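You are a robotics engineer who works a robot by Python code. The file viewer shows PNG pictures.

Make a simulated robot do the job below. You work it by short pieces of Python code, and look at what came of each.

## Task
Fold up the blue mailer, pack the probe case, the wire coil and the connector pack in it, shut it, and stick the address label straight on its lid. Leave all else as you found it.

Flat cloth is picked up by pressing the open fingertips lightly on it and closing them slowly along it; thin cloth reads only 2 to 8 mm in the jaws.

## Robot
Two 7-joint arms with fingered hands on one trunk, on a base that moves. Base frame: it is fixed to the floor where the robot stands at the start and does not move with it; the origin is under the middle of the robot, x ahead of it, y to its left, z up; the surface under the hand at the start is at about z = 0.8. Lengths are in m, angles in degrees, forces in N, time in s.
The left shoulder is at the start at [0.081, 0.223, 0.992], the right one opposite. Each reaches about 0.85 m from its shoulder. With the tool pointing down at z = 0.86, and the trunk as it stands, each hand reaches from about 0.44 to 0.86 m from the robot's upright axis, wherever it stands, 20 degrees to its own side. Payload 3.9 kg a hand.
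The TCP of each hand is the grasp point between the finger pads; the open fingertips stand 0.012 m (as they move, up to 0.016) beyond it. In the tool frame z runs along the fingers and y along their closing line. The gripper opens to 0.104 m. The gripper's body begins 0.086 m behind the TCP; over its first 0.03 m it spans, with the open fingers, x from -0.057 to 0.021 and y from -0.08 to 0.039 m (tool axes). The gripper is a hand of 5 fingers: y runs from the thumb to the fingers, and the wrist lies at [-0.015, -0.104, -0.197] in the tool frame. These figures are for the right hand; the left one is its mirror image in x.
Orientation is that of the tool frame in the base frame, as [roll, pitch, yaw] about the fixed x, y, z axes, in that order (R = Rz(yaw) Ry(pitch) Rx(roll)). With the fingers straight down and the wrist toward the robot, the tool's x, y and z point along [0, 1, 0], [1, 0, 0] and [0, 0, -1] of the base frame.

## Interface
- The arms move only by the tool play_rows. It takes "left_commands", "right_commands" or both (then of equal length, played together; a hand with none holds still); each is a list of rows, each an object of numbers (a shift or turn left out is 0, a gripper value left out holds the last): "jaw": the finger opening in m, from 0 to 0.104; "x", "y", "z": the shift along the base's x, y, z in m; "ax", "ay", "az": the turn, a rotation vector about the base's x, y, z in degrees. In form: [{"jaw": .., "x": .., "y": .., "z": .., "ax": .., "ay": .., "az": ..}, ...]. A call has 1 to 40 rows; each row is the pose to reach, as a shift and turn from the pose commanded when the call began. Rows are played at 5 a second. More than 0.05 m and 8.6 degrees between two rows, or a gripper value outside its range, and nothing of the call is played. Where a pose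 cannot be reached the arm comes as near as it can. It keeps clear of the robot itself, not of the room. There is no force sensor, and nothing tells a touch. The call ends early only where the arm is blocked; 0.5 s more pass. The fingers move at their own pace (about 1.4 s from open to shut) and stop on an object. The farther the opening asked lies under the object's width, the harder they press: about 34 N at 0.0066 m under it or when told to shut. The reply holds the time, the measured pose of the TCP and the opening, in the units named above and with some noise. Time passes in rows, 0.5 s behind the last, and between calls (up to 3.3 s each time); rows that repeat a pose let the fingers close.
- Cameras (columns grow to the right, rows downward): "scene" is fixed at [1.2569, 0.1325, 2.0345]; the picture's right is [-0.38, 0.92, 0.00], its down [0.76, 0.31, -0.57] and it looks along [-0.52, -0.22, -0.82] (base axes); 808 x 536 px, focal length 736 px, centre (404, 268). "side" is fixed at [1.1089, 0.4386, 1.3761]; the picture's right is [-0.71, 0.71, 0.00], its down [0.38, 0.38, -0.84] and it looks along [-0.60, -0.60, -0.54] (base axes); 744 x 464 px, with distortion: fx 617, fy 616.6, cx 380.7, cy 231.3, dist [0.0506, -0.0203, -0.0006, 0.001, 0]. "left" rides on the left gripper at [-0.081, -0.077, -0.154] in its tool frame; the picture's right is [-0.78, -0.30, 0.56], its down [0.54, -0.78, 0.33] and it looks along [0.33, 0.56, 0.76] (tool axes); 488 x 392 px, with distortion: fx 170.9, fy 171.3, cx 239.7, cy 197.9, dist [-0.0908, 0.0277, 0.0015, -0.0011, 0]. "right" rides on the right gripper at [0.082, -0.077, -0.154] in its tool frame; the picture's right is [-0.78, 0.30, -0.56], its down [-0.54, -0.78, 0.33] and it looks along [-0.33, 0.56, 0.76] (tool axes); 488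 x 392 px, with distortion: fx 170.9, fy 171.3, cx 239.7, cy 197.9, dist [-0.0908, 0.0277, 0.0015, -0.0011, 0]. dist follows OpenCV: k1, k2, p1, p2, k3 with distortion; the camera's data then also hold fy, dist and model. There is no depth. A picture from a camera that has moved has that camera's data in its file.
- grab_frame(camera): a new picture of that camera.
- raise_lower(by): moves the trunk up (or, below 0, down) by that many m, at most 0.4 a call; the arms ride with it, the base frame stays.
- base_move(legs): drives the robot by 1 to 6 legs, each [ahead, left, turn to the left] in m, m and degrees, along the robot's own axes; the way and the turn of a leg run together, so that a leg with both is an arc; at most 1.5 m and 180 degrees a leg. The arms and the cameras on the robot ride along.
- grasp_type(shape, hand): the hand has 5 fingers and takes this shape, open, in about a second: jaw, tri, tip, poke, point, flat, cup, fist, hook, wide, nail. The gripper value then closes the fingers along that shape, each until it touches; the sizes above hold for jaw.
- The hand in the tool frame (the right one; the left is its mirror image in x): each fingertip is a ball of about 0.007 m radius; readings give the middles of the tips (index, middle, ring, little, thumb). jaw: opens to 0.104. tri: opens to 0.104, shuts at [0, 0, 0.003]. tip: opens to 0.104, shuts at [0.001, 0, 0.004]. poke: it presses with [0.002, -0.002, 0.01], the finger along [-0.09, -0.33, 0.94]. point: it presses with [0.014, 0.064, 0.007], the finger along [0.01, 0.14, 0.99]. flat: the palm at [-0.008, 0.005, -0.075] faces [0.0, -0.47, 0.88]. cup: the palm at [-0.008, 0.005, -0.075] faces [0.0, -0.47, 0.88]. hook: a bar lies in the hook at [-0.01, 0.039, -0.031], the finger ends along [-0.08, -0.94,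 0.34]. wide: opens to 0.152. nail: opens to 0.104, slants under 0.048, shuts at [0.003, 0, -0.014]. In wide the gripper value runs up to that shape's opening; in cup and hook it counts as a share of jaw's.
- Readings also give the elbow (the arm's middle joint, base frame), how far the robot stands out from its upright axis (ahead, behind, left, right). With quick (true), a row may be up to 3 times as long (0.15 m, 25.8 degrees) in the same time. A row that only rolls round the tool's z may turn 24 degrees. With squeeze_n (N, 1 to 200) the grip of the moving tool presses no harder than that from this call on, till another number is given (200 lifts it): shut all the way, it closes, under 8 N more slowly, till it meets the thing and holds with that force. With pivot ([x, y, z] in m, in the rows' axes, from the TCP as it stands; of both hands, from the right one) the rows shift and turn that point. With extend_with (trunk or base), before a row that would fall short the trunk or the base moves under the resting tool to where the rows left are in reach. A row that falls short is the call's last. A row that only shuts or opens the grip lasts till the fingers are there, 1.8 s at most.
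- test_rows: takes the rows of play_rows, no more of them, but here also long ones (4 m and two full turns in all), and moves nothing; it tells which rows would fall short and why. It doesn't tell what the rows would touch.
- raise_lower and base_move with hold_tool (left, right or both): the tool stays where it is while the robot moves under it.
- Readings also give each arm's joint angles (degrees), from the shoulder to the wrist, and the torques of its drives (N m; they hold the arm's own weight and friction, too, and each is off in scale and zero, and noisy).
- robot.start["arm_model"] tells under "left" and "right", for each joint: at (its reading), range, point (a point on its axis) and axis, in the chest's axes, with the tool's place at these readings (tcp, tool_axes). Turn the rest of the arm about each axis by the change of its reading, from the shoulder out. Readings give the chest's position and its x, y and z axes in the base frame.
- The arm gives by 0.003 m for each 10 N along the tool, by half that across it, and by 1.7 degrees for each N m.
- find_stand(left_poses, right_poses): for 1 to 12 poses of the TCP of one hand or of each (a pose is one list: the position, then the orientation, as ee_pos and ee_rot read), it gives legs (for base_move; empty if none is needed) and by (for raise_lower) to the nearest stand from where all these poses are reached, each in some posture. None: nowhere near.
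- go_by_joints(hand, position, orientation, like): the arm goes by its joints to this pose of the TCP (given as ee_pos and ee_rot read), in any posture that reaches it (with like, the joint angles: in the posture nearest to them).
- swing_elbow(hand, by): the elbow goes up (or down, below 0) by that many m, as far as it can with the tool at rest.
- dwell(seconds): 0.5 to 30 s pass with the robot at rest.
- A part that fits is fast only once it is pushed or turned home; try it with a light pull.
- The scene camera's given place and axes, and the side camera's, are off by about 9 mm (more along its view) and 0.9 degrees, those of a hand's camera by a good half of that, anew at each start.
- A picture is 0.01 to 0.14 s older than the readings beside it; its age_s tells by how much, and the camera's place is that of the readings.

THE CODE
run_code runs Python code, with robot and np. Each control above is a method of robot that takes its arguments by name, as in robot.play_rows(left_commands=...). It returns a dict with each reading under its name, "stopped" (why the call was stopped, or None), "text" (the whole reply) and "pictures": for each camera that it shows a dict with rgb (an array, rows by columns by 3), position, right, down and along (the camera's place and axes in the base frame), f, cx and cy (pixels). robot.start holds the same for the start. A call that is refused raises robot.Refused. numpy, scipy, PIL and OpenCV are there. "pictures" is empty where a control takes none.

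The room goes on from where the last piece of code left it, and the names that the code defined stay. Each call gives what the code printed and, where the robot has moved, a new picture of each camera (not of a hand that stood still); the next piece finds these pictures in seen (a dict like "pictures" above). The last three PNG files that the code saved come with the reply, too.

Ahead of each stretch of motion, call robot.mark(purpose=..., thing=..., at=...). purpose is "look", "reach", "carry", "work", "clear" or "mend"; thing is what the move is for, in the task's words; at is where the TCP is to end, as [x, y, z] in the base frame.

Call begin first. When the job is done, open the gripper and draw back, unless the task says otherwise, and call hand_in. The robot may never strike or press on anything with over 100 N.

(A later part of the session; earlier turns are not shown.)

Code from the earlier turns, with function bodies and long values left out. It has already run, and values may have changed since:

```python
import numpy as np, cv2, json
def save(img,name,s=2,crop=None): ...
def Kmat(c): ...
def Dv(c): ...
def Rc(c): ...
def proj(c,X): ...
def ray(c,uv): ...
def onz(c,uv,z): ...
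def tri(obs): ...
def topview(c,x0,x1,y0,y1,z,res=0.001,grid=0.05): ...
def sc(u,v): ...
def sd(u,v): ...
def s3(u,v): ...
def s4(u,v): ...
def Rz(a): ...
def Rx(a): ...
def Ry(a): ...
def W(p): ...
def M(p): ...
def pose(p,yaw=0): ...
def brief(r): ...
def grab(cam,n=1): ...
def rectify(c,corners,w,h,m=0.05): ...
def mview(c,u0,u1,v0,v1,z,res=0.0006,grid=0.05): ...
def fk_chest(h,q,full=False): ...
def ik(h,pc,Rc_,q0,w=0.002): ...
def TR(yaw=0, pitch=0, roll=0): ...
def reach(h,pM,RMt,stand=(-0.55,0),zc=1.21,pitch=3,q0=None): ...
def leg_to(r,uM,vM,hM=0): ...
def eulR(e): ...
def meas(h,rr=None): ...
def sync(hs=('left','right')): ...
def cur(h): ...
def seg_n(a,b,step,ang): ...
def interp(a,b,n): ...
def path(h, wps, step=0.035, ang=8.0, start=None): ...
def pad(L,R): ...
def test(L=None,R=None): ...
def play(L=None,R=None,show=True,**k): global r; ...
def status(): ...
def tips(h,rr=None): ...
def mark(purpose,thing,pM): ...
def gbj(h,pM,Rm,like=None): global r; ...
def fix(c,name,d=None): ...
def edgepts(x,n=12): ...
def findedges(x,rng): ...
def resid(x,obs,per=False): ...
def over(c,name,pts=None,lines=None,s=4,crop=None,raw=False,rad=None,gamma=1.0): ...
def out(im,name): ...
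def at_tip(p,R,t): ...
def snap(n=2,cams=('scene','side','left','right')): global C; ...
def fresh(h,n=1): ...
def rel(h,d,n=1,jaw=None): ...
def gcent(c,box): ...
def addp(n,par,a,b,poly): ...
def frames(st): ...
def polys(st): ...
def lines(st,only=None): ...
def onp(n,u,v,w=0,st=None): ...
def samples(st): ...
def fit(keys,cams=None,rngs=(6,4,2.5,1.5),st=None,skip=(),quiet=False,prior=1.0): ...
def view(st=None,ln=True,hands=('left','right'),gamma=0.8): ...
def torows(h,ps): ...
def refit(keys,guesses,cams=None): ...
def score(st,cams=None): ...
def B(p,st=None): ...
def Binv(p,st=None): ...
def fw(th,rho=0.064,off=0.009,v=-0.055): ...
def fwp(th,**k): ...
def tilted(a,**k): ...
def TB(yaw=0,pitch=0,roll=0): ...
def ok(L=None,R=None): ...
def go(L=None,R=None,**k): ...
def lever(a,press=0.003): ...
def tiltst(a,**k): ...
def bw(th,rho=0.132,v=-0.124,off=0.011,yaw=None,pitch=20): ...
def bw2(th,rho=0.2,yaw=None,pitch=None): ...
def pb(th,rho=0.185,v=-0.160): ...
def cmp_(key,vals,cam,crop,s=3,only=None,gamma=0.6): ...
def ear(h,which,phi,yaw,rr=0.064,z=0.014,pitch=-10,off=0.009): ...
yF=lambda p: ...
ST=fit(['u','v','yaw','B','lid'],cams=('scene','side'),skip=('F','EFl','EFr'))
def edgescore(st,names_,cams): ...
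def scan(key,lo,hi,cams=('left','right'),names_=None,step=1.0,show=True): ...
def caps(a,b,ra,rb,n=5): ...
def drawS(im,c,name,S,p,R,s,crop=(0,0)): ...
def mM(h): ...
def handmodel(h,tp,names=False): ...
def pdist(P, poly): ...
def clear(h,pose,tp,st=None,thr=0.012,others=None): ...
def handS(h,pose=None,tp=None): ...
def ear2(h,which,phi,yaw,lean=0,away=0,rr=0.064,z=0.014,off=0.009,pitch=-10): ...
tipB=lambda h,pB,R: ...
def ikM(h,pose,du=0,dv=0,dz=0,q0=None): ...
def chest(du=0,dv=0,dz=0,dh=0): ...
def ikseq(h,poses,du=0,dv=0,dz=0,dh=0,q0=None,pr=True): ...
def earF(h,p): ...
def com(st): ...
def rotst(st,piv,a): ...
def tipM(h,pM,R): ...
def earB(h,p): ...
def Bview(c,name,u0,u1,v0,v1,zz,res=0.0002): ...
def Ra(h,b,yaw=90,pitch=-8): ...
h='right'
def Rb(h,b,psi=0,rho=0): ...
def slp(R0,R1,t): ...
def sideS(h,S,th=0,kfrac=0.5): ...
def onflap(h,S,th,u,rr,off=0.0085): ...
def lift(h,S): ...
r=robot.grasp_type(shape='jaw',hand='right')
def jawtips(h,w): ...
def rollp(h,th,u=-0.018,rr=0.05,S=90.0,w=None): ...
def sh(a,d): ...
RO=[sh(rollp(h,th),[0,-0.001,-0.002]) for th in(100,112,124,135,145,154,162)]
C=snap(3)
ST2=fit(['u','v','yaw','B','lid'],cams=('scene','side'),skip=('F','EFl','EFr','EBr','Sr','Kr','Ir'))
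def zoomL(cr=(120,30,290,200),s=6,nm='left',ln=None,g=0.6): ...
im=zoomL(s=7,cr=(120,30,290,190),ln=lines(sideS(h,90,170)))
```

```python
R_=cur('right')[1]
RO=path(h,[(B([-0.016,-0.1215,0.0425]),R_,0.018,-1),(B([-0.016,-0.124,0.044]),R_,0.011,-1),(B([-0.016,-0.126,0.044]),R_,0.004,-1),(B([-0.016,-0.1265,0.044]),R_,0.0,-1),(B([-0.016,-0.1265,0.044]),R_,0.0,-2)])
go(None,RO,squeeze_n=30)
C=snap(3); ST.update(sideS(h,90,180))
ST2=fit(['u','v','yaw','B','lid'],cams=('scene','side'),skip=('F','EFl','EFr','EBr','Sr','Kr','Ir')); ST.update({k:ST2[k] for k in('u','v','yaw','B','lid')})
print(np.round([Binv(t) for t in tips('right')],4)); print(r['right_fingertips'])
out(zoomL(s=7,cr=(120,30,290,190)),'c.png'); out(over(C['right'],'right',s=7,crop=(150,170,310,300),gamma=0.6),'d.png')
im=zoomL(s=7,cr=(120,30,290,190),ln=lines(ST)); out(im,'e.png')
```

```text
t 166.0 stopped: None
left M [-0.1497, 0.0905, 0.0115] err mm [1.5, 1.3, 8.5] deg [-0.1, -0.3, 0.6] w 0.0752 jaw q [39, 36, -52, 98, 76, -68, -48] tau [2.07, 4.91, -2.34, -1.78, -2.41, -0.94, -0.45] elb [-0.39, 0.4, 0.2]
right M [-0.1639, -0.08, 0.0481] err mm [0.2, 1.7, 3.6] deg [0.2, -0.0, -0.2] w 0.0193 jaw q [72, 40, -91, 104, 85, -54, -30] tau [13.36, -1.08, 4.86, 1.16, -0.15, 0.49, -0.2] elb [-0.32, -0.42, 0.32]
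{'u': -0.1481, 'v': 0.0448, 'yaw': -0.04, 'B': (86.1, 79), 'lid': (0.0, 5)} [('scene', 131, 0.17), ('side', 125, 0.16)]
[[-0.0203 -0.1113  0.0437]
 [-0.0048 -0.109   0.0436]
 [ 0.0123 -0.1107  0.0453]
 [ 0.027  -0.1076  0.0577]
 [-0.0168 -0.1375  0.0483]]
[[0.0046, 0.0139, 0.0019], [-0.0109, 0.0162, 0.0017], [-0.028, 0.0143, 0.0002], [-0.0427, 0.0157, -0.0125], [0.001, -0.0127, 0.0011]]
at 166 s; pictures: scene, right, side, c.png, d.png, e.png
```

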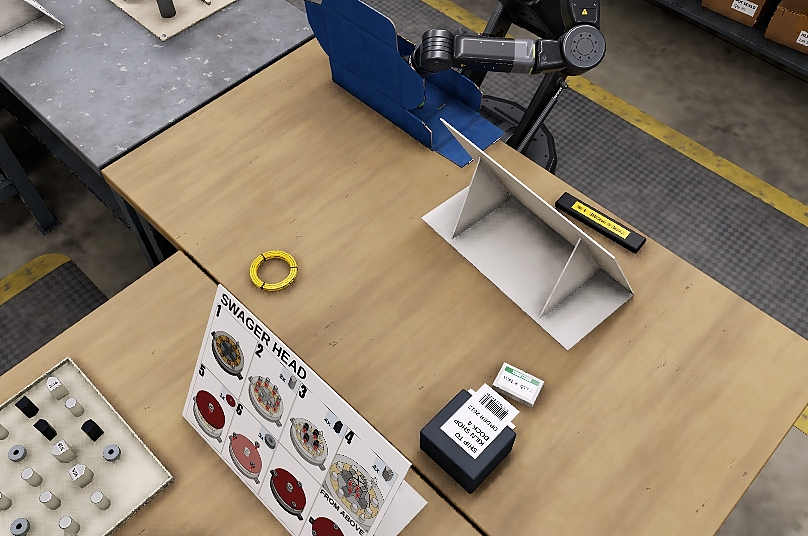

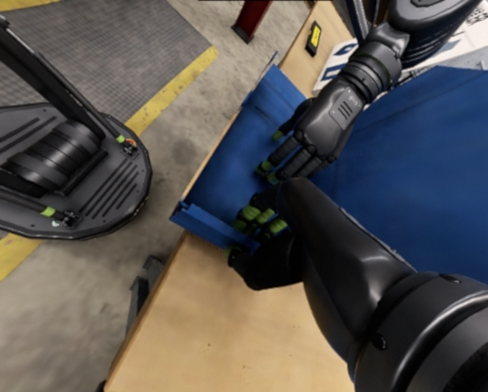

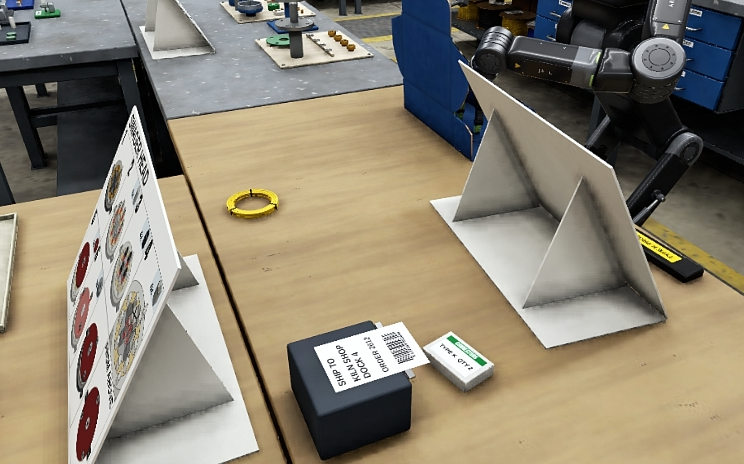

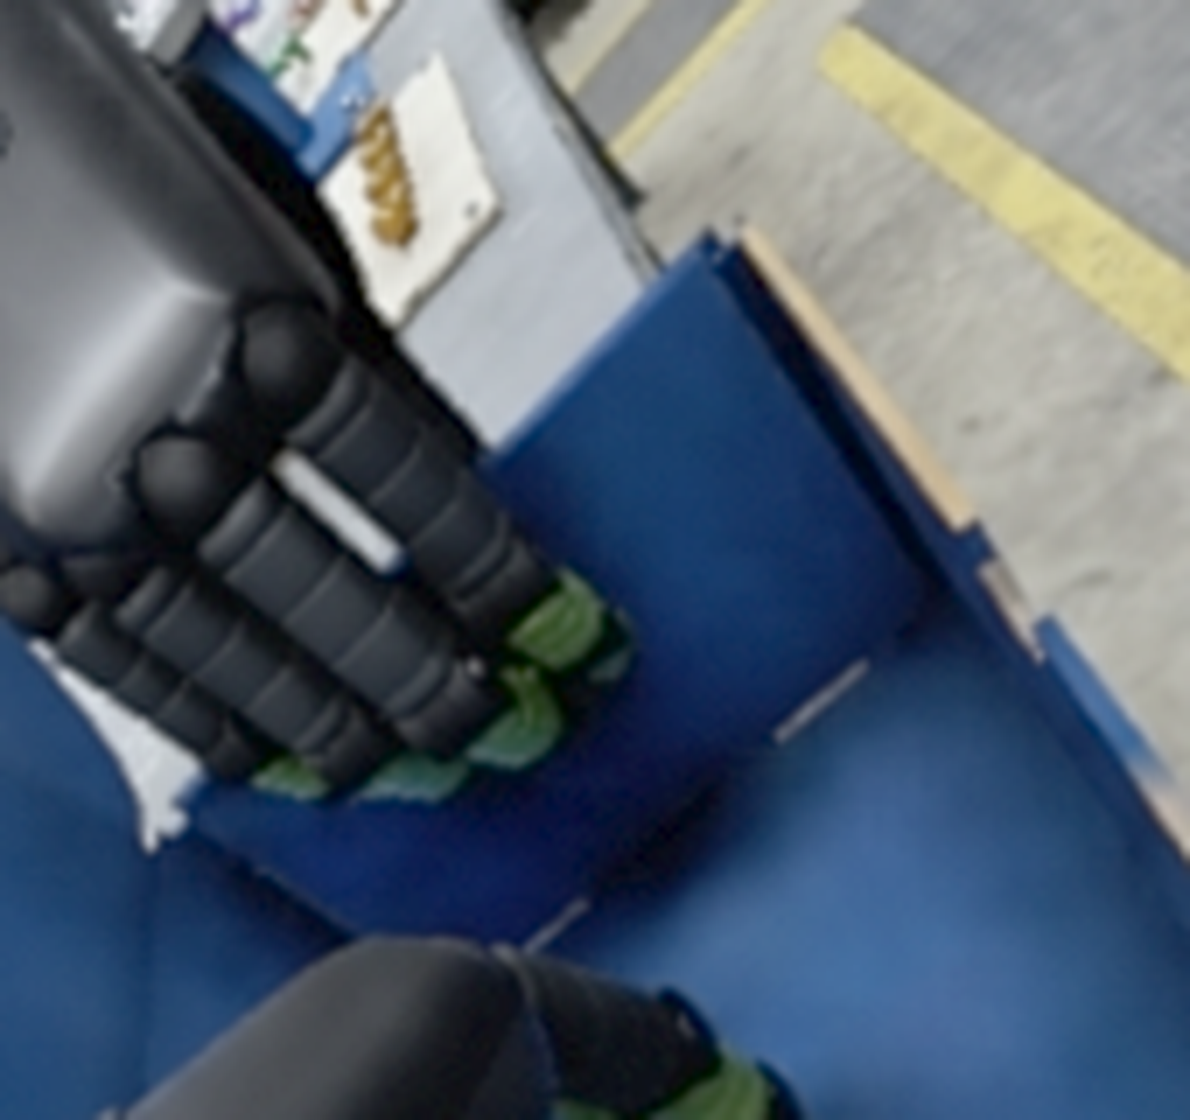

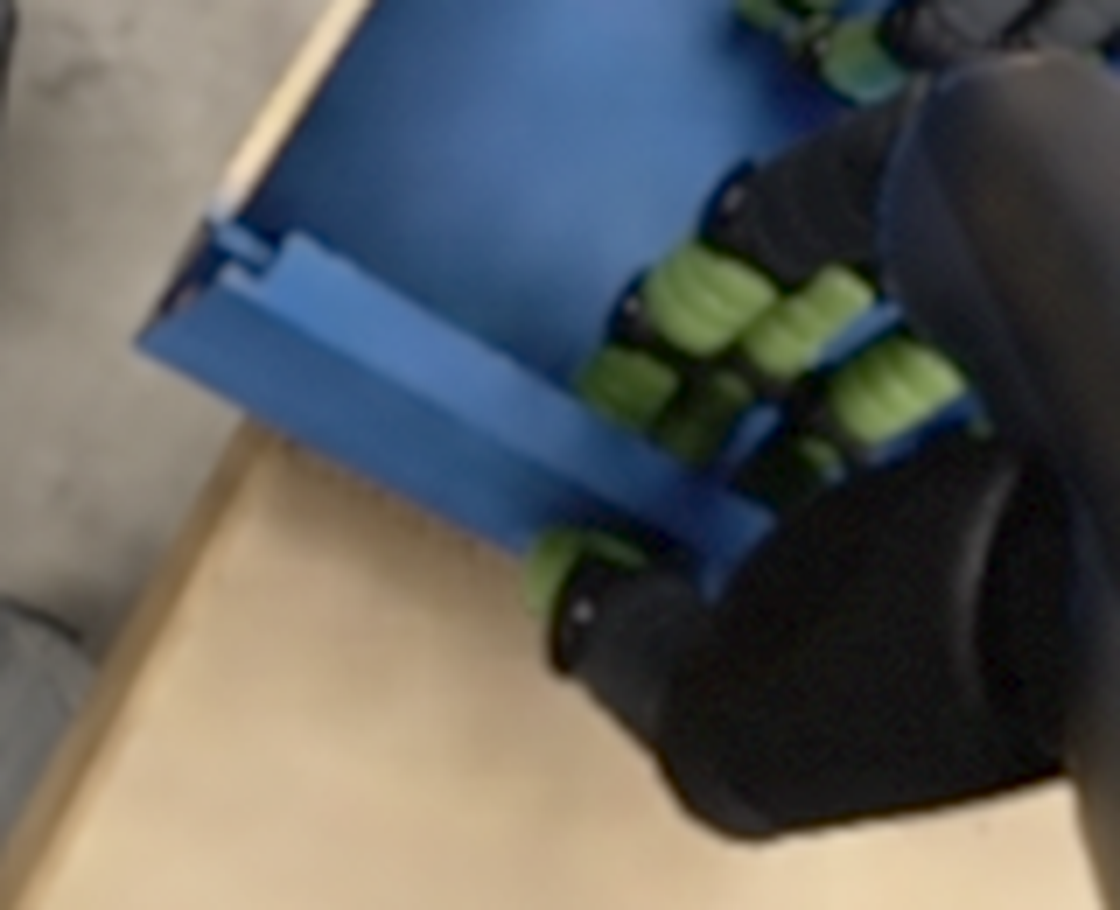

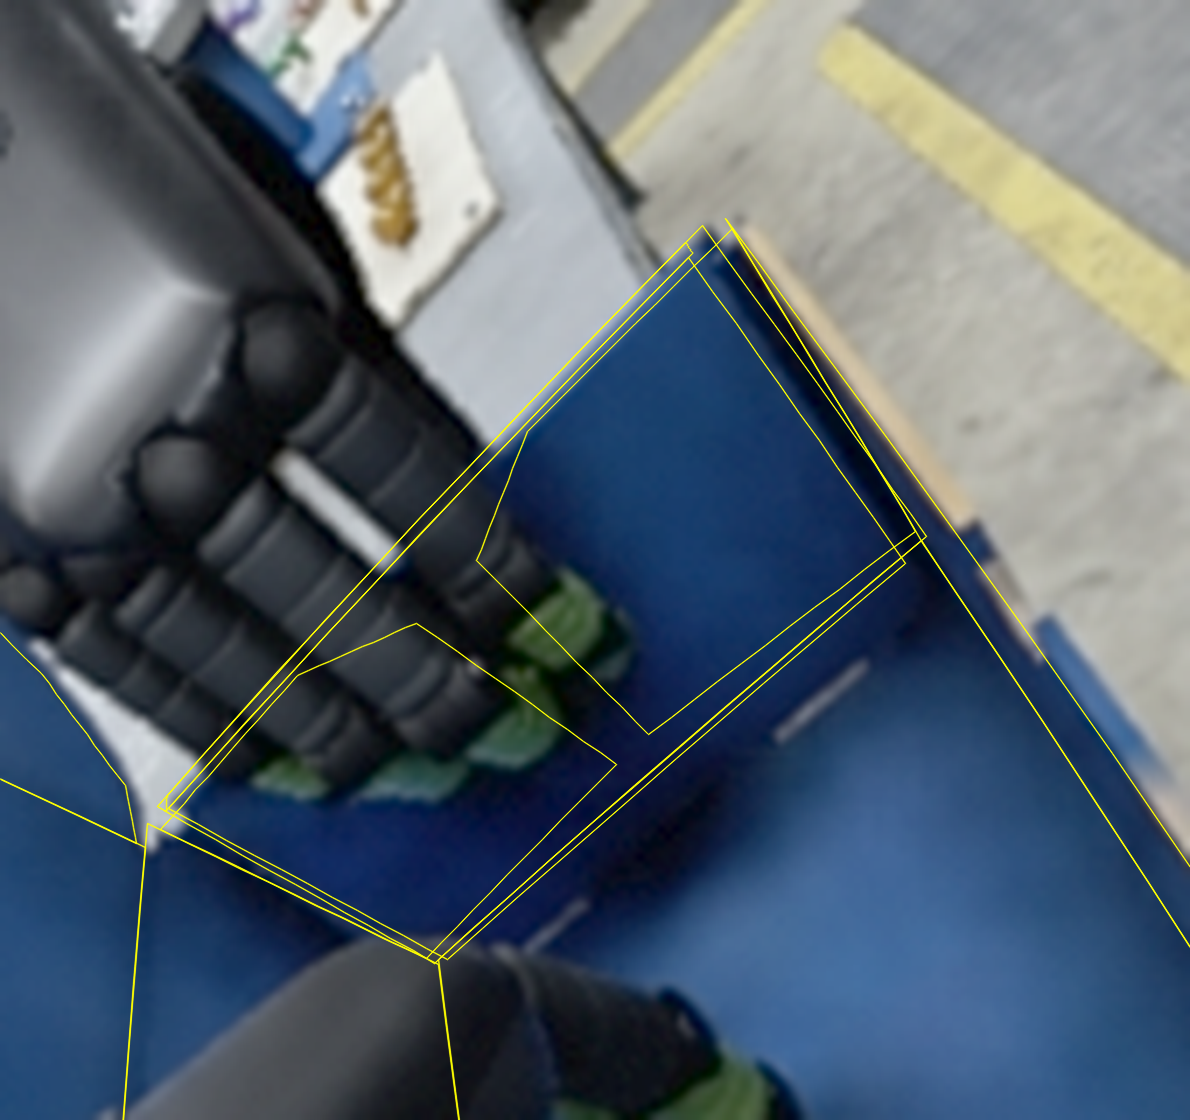

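```python
cc=fix(C['left'],'left')
def px(x,y,cr=(120,30),s=7): return np.array([(x+.5)/s-.5+cr[0],(y+.5)/s-.5+cr[1]])
def onB(cc,uv,z=None,u=None,v=None):
    d=np.ravel(ray(cc,uv)); o=Binv(M(cc['position'])); e=Binv(M(cc['position']+d))-o
    k,val=(2,z) if z is not None else (0,u) if u is not None else (1,v)
    return o+e*(val-o[k])/e[k]
for p in((868,662),(778,740),(586,903)):
    print([np.round(onB(cc,px(*p),z=z),4) for z in(0.0,0.002)])
print('top corner',[np.round(onB(cc,px(706,232),z=z),4) for z in(0.076,0.0785,0.081)])
cr_=fix(C['right'],'right')
for p in((225,268),(262,285),(292,235),(140,343),(205,222),(262,250)):
    print(p,[np.round(onB(cr_,px(*p,cr=(150,170)),z=z),4) for z in(0.0,0.075,0.078,0.081)])
print(np.round(Binv(M(cc['position'])),3),np.round(Binv(M(cr_['position'])),3))
C=snap(8); out(zoomL(s=12,cr=(170,50,280,180),g=0.5),'c.png'); out(over(C['right'],'right',s=16,crop=(160,190,230,250),gamma=0.6),'d.png')
cr=(300,30,370,100); out(over(C['scene'],'scene',s=14,crop=cr,gamma=0.6),'e.png')
```

```text
[array([-0.0578, -0.1077,  0.    ]), array([-0.0582, -0.105 ,  0.002 ])]
[array([-0.0316, -0.1068,  0.    ]), array([-0.0322, -0.104 ,  0.002 ])]
[array([ 0.0298, -0.1064,  0.    ]), array([ 0.0284, -0.1036,  0.002 ])]
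top corner [array([-0.0828, -0.134 ,  0.076 ]), array([-0.0829, -0.1268,  0.0785]), array([-0.083 , -0.1195,  0.081 ])]
(225, 268) [array([-0.0764, -0.1087,  0.    ]), array([-0.0835, -0.1276,  0.075 ]), array([-0.0838, -0.1284,  0.078 ]), array([-0.084 , -0.1292,  0.081 ])]
(262, 285) [array([-0.0692, -0.108 ,  0.    ]), array([-0.0789, -0.1272,  0.075 ]), array([-0.0792, -0.128 ,  0.078 ]), array([-0.0796, -0.1287,  0.081 ])]
(292, 235) [array([-0.0691, -0.0972,  0.    ]), array([-0.0788, -0.1202,  0.075 ]), array([-0.0792, -0.1211,  0.078 ]), array([-0.0796, -0.122 ,  0.081 ])]
(140, 343) [array([-0.0821, -0.1272,  0.    ]), array([-0.0872, -0.1397,  0.075 ]), array([-0.0874, -0.1402,  0.078 ]), array([-0.0876, -0.1407,  0.081 ])]
(205, 222) [array([-0.0835, -0.1034,  0.    ]), array([-0.0881, -0.1242,  0.075 ]), array([-0.0883, -0.125 ,  0.078 ]), array([-0.0885, -0.1259,  0.081 ])]
(262, 250) [array([-0.0724, -0.1025,  0.    ]), array([-0.0809, -0.1236,  0.075 ]), array([-0.0812, -0.1245,  0.078 ]), array([-0.0816, -0.1253,  0.081 ])]
[-0.085  0.12   0.164] [-0.097 -0.163  0.214]
at 166 s; pictures: c.png, d.png, e.png
```

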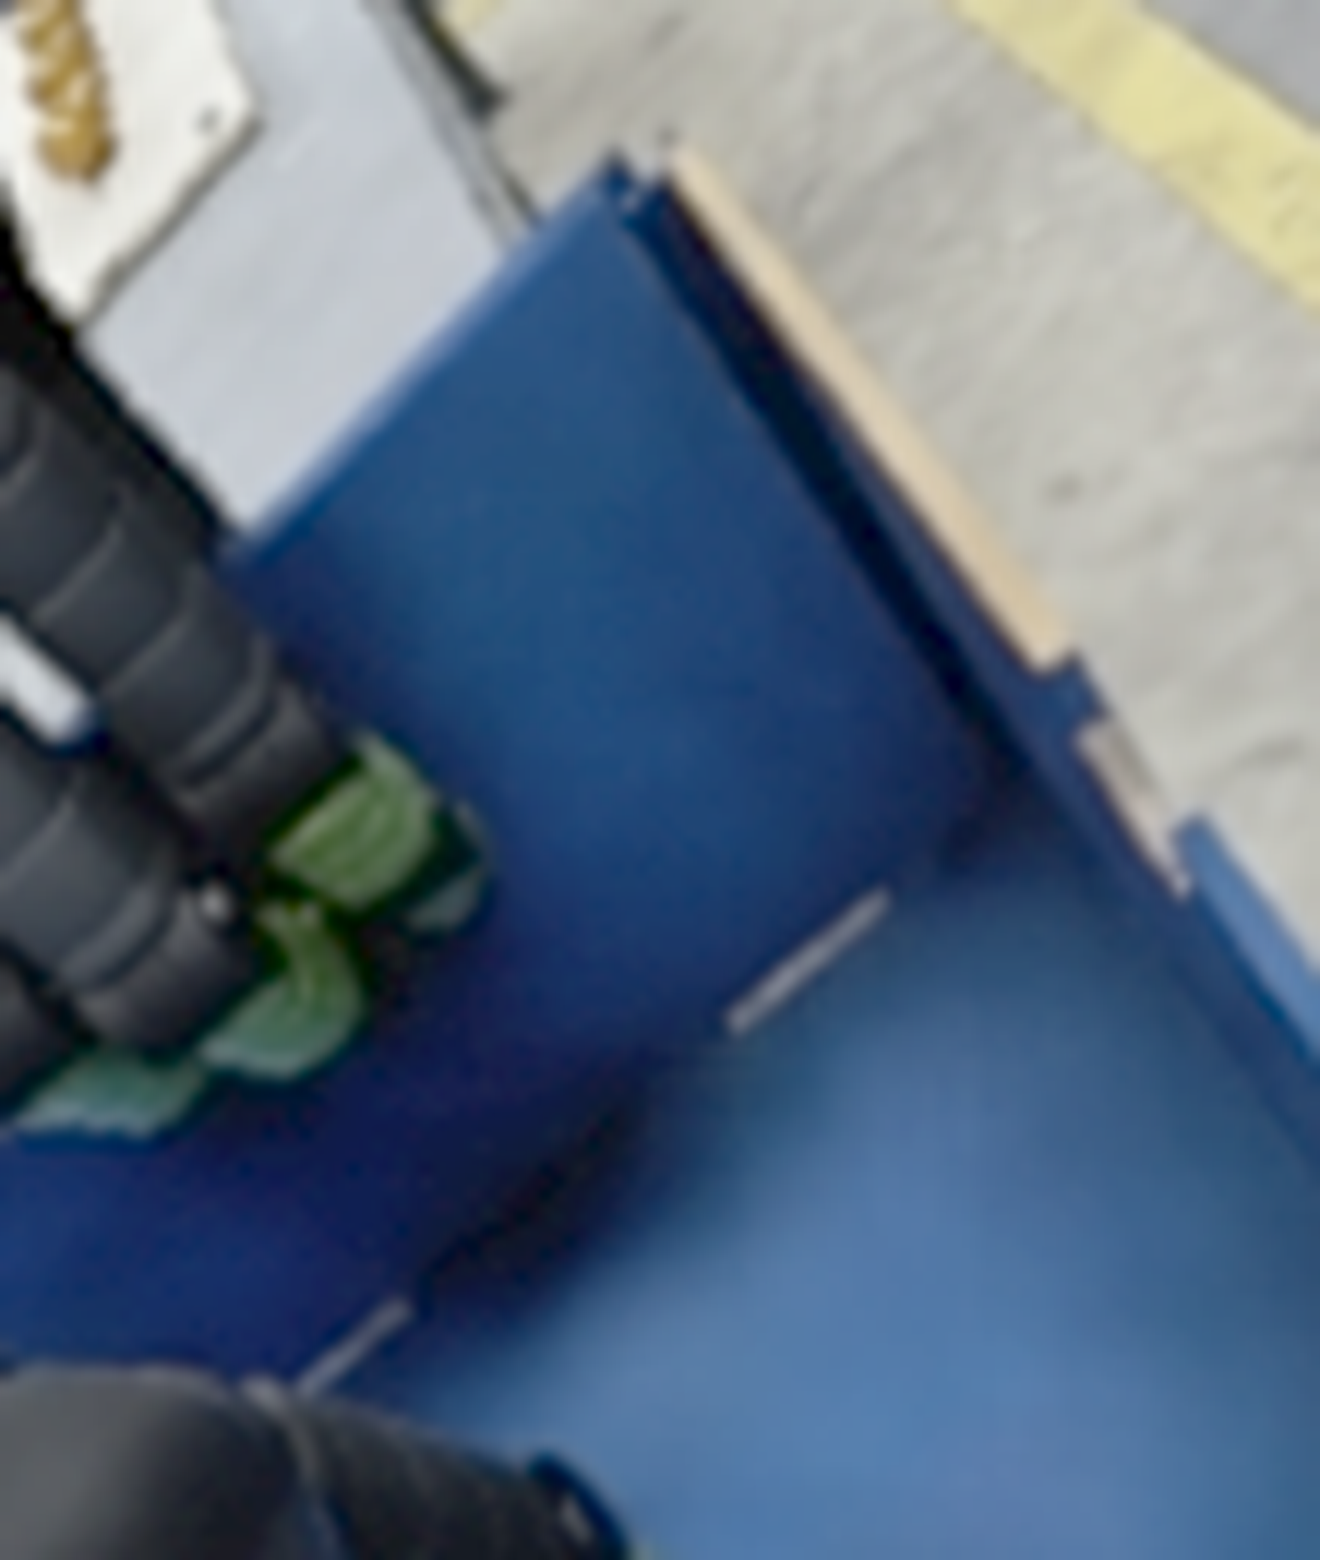

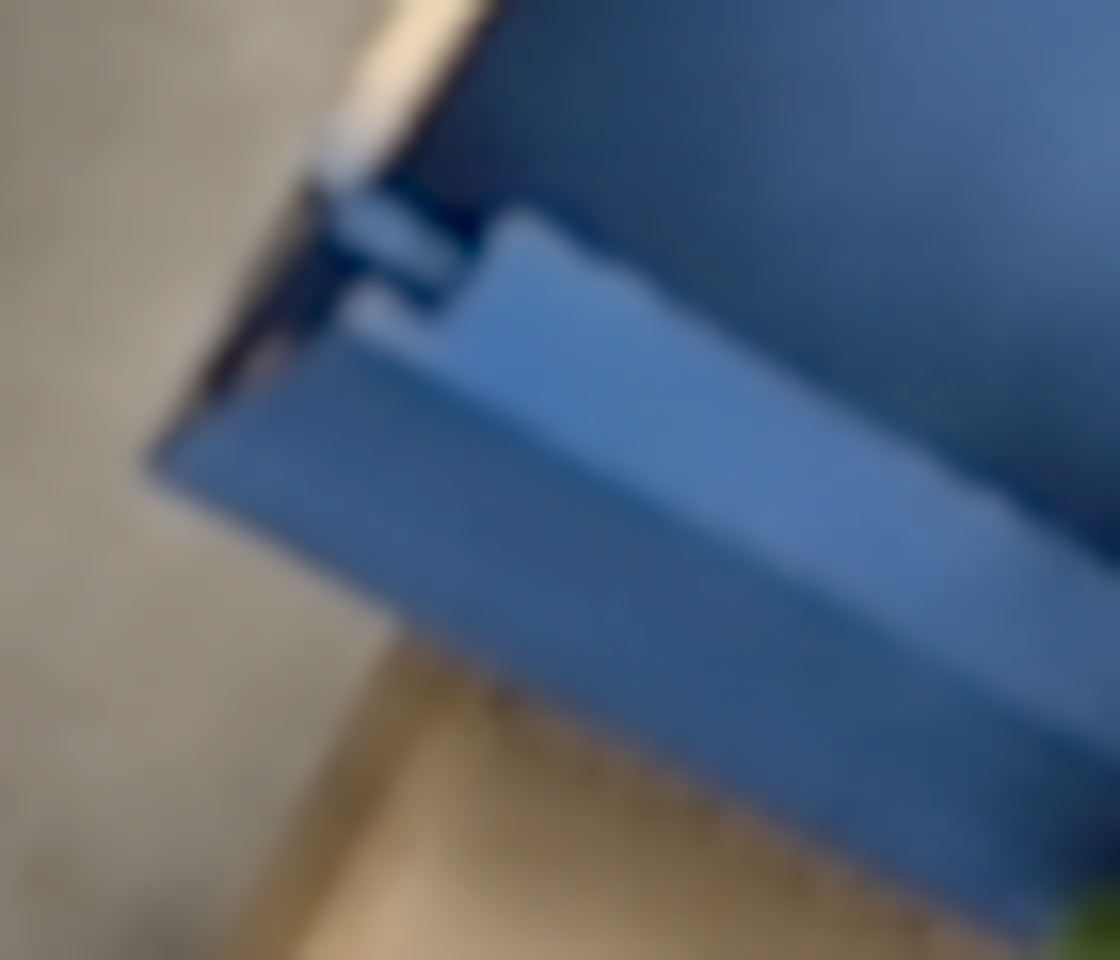

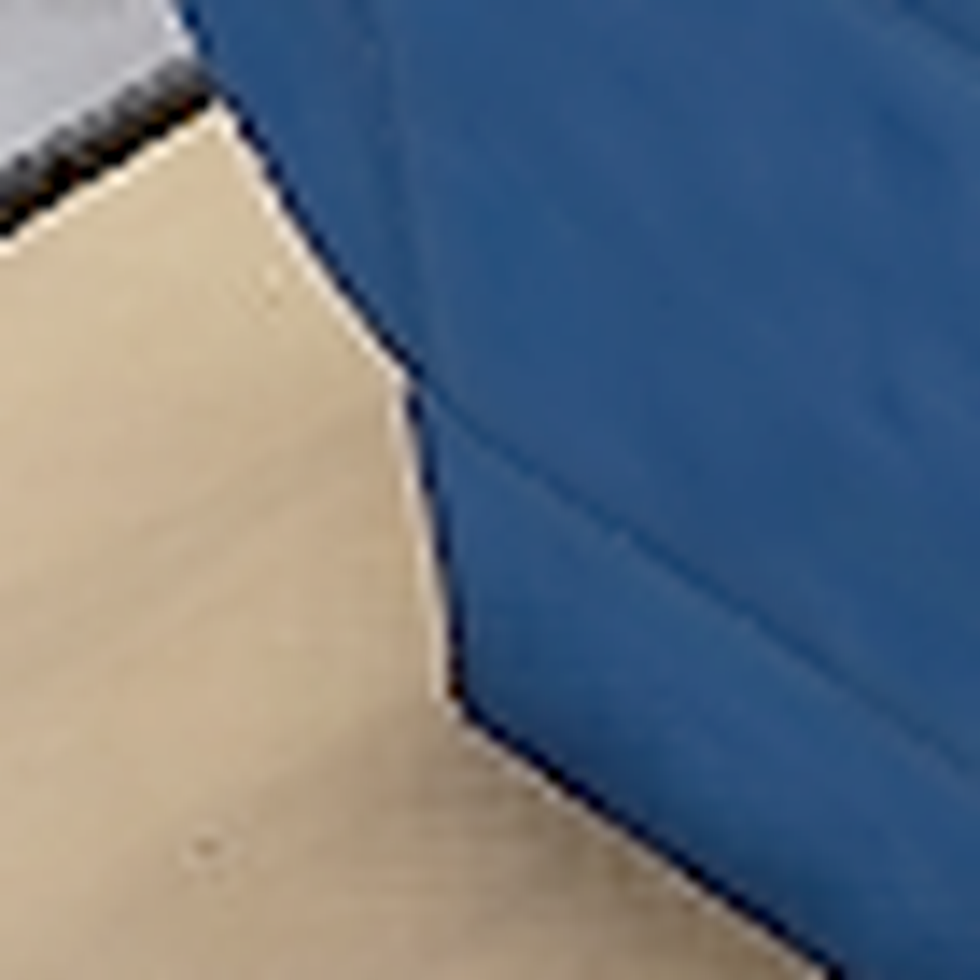

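```python
RO=path(h,[(B([-0.016,-0.121,0.045]),TB(90,-7),0.026,-2),(B([-0.016,-0.119,0.034]),TB(90,-5),0.026,-1),(B([-0.016,-0.1185,0.024]),TB(90,-4),0.026,-2),
 (B([-0.016,-0.1215,0.0245]),TB(90,-3),0.014,-1),(B([-0.016,-0.124,0.025]),TB(90,0),0.0,-1),(B([-0.016,-0.1275,0.026]),TB(90,6),0.0,-3),(B([-0.016,-0.1275,0.026]),TB(90,6),0.0,-2)])
for a in RO[4:]: print(clear(h,a,jawtips(h,max(a[2],0.012)),sideS(h,90,172),thr=0.008))
go(None,RO,squeeze_n=200)
C=snap(4)
ST2=fit(['u','v','yaw','B','lid'],cams=('scene','side'),skip=('F','EFl','EFr','EBr','Sr','Kr','Ir')); ST.update({k:ST2[k] for k in('u','v','yaw','B','lid')})
print(np.round([Binv(t) for t in tips('right')],4))
out(zoomL(s=7,cr=(120,30,290,190)),'c.png'); out(over(C['right'],'right',s=7,crop=(150,170,310,300),gamma=0.6),'d.png')
```

```text
['EFr:tT 1', 'Sr:tT -1', 'Kr:t1 3', 'Ir:mT 7']
['EFr:tT -2', 'Sr:tT -4', 'Kr:t1 5', 'Ir:mT -2']
['EFr:tT -0', 'Sr:tT -3', 'Ir:mT -5']
['EFr:tT 1', 'Sr:tT -1', 'Ir:mT -6']
['EFr:tT 2', 'Sr:tT -0', 'Ir:mT -7']
['EFr:tT 3', 'EBr:lT 7', 'Sr:tT 1', 'Kr:l1 7', 'Ir:mT -8']
['EFr:tT 3', 'EBr:lT 7', 'Sr:tT 1', 'Kr:l1 7', 'Ir:mT -8']
['EFr:tT 3', 'EBr:lT 7', 'Sr:tT 1', 'Kr:l1 7', 'Ir:mT -8']
t 168.5 stopped: None
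left M [-0.1493, 0.0906, 0.0114] err mm [1.9, 1.4, 8.4] deg [-0.2, -0.2, 0.5] w 0.076 jaw q [39, 36, -52, 98, 76, -68, -48] tau [2.47, 3.86, -2.21, -1.31, -2.35, -0.73, -0.38] elb [-0.39, 0.4, 0.2]
right M [-0.1636, -0.0841, 0.0254] err mm [0.6, -1.4, -1.1] deg [-0.6, 0.2, -0.1] w 0.0141 jaw q [62, 46, -85, 101, 97, -45, -49] tau [14.46, -1.42, 7.56, 5.72, 2.1, 0.84, 0.11] elb [-0.36, -0.44, 0.29]
{'u': -0.1481, 'v': 0.046, 'yaw': -0.32, 'B': (86.1, 70), 'lid': (0.1, 4)} [('scene', 111, 0.18), ('side', 125, 0.16)]
[[-0.0238 -0.1188  0.0241]
 [-0.0045 -0.1184  0.0242]
 [ 0.0117 -0.1176  0.0263]
 [ 0.0272 -0.1182  0.0382]
 [-0.016  -0.1362  0.0244]]
at 169 s; pictures: scene, right, side, c.png, d.png
```

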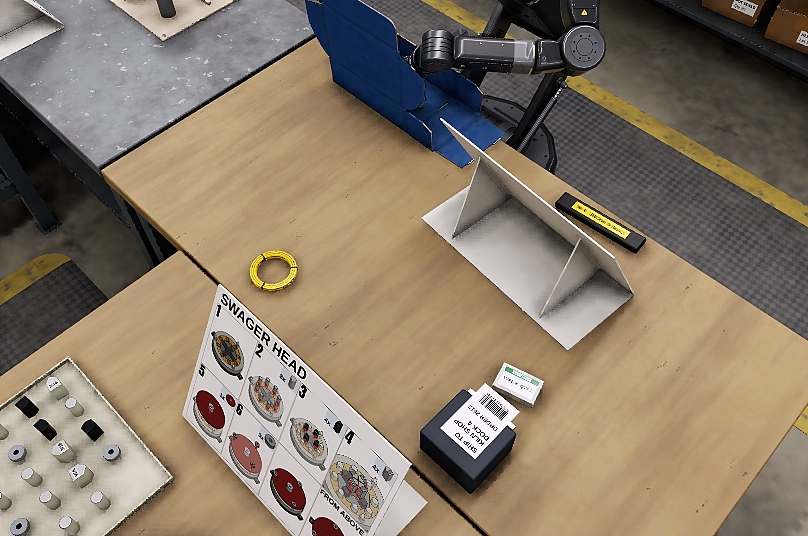

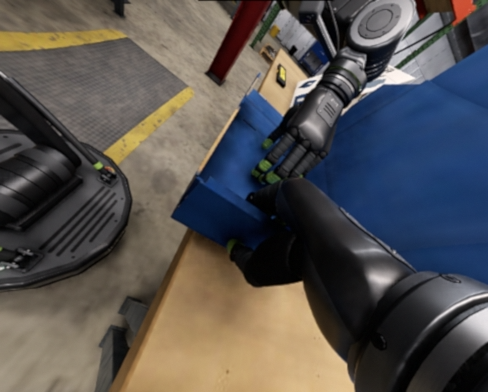

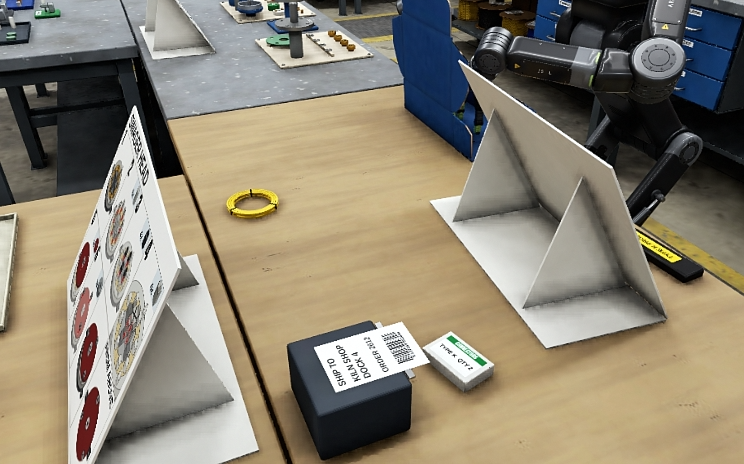

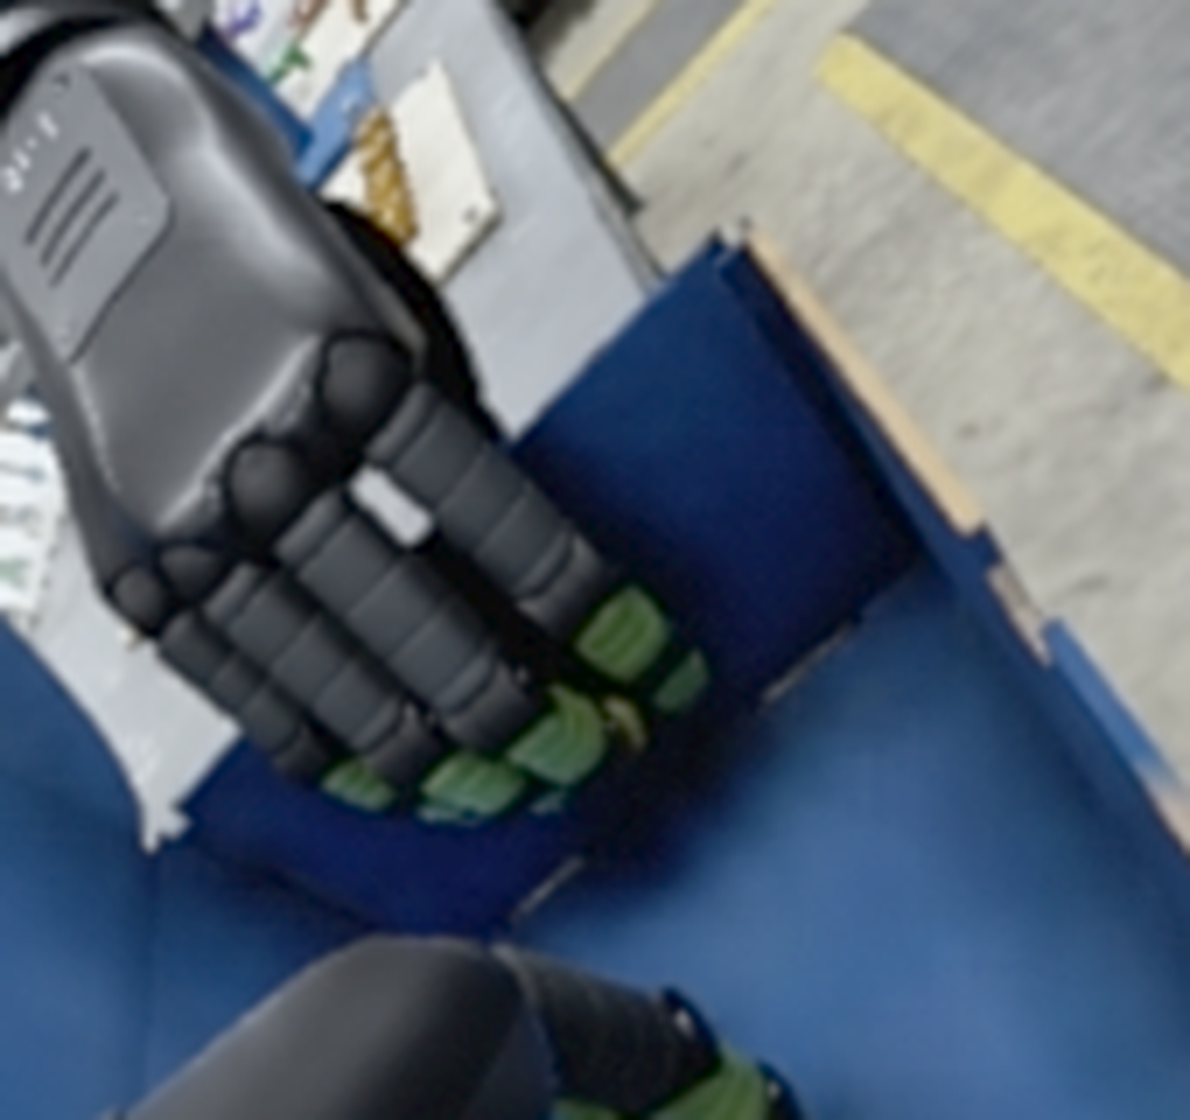

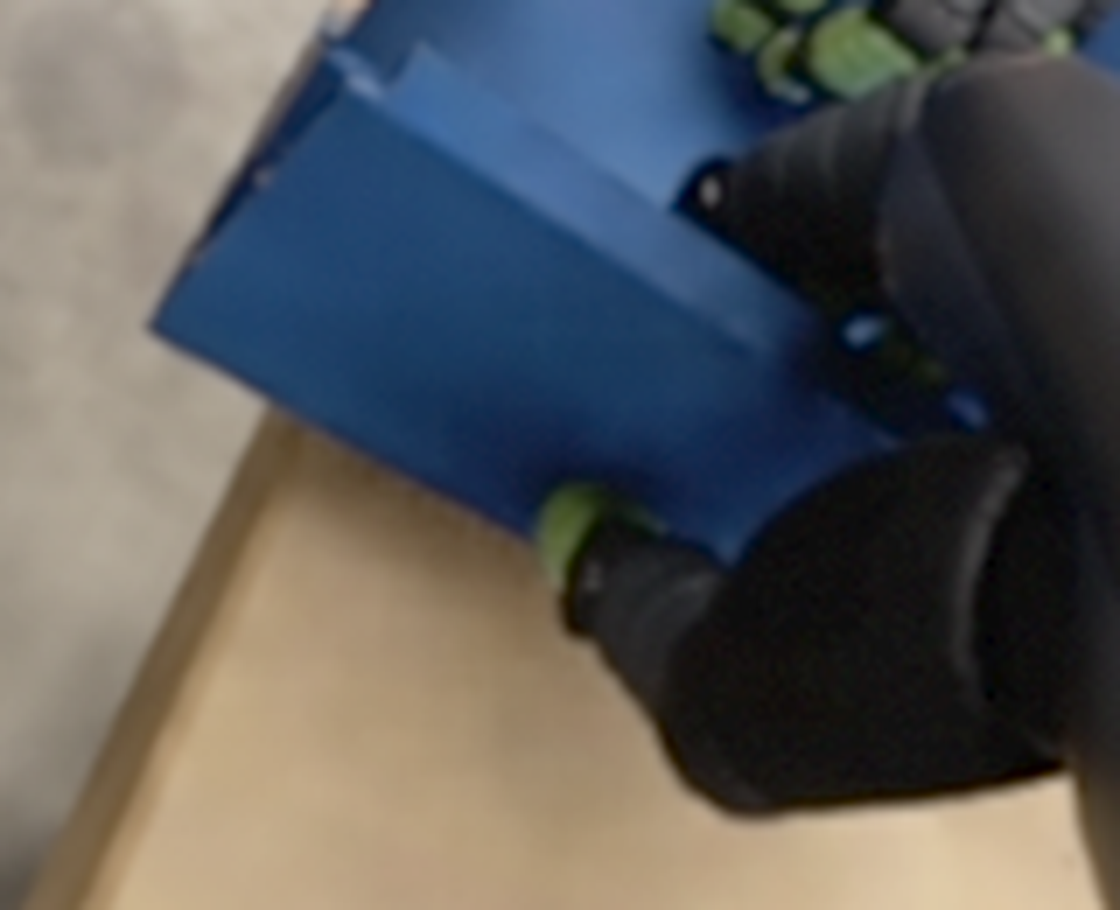

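```python
C=snap(8); cc=fix(C['left'],'left')
for p in((858,622),(765,705),(580,860),(515,912)):
    print([np.round(onB(cc,px(*p),z=z),4) for z in(0.0,0.002)])
out(zoomL(s=16,cr=(180,95,265,175),g=0.45),'c.png')
```

```text
[array([-0.0601, -0.1234,  0.    ]), array([-0.0604, -0.1205,  0.002 ])]
[array([-0.0318, -0.122 ,  0.    ]), array([-0.0324, -0.119 ,  0.002 ])]
[array([ 0.0291, -0.1231,  0.    ]), array([ 0.0277, -0.1201,  0.002 ])]
[array([ 0.0527, -0.1247,  0.    ]), array([ 0.0511, -0.1217,  0.002 ])]
at 169 s; pictures: c.png
```

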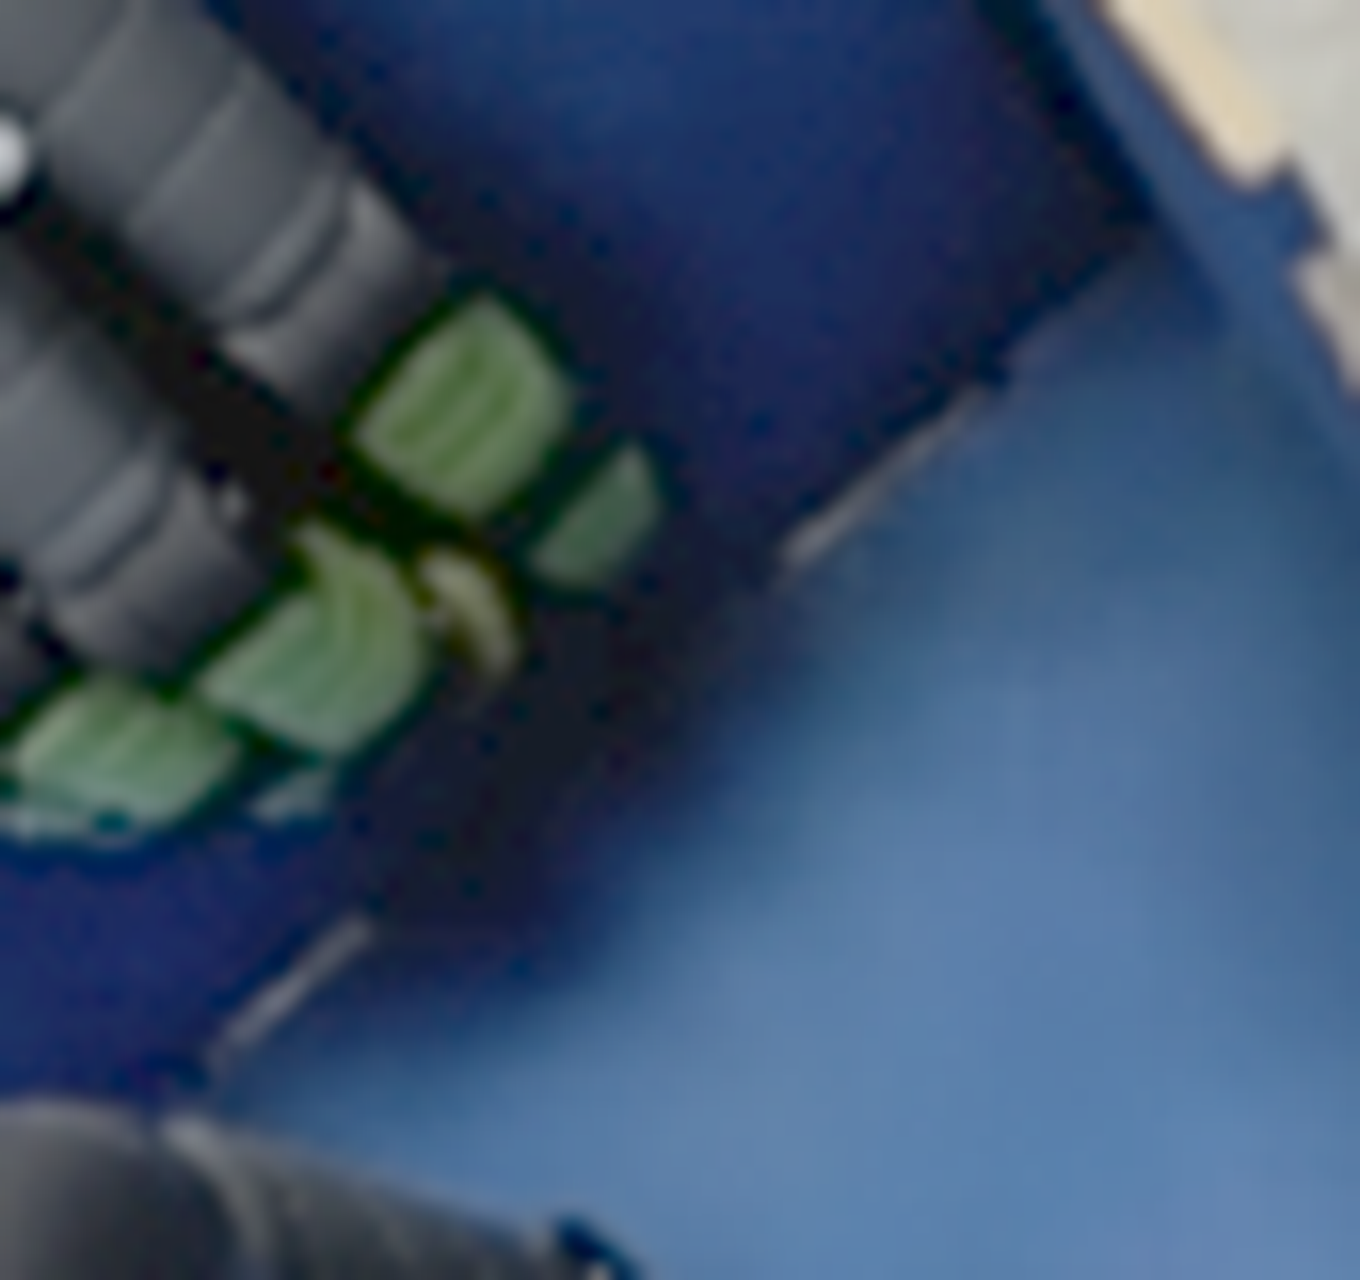

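```python
RO=path(h,[(B([-0.016,-0.1275,0.023]),TB(90,-3),0.0,-3),(B([-0.016,-0.1275,0.025]),TB(90,-3),0.012,-1),(B([-0.016,-0.1265,0.028]),TB(90,0),0.036,-2),(B([-0.016,-0.1265,0.05]),TB(90,0),0.05,-2)])
mark('clear','right side wall of the mailer',RO[-1][0])
go(None,RO)
C=snap(4)
ST2=fit(['u','v','yaw','B','lid'],cams=('scene','side'),skip=('F','EFl','EFr','EBr','Sr','Kr','Ir')); ST.update({k:ST2[k] for k in('u','v','yaw','B','lid')})
out(zoomL(s=7,cr=(120,30,290,190)),'c.png'); out(over(C['right'],'right',s=7,crop=(150,170,310,300),gamma=0.6),'d.png')
```

```text
t 171.4 stopped: None
left M [-0.1495, 0.0906, 0.0114] err mm [1.7, 1.4, 8.4] deg [-0.2, -0.3, 0.5] w 0.0761 jaw q [39, 36, -52, 98, 76, -68, -48] tau [2.71, 3.5, -1.91, -1.22, -1.83, -0.71, -0.44] elb [-0.39, 0.41, 0.2]
right M [-0.164, -0.08, 0.0519] err mm [0.8, 0.4, 1.4] deg [-0.1, 0.1, -0.0] w 0.0493 jaw q [68, 44, -88, 105, 91, -49, -38] tau [13.71, 0.78, 7.09, 3.42, 0.92, 0.7, -0.12] elb [-0.34, -0.44, 0.32]
{'u': -0.1482, 'v': 0.0459, 'yaw': -0.35, 'B': (86.1, 74), 'lid': (0.1, 5)} [('scene', 124, 0.16), ('side', 126, 0.17)]
at 171 s; pictures: scene, right, side, c.png, d.png
```

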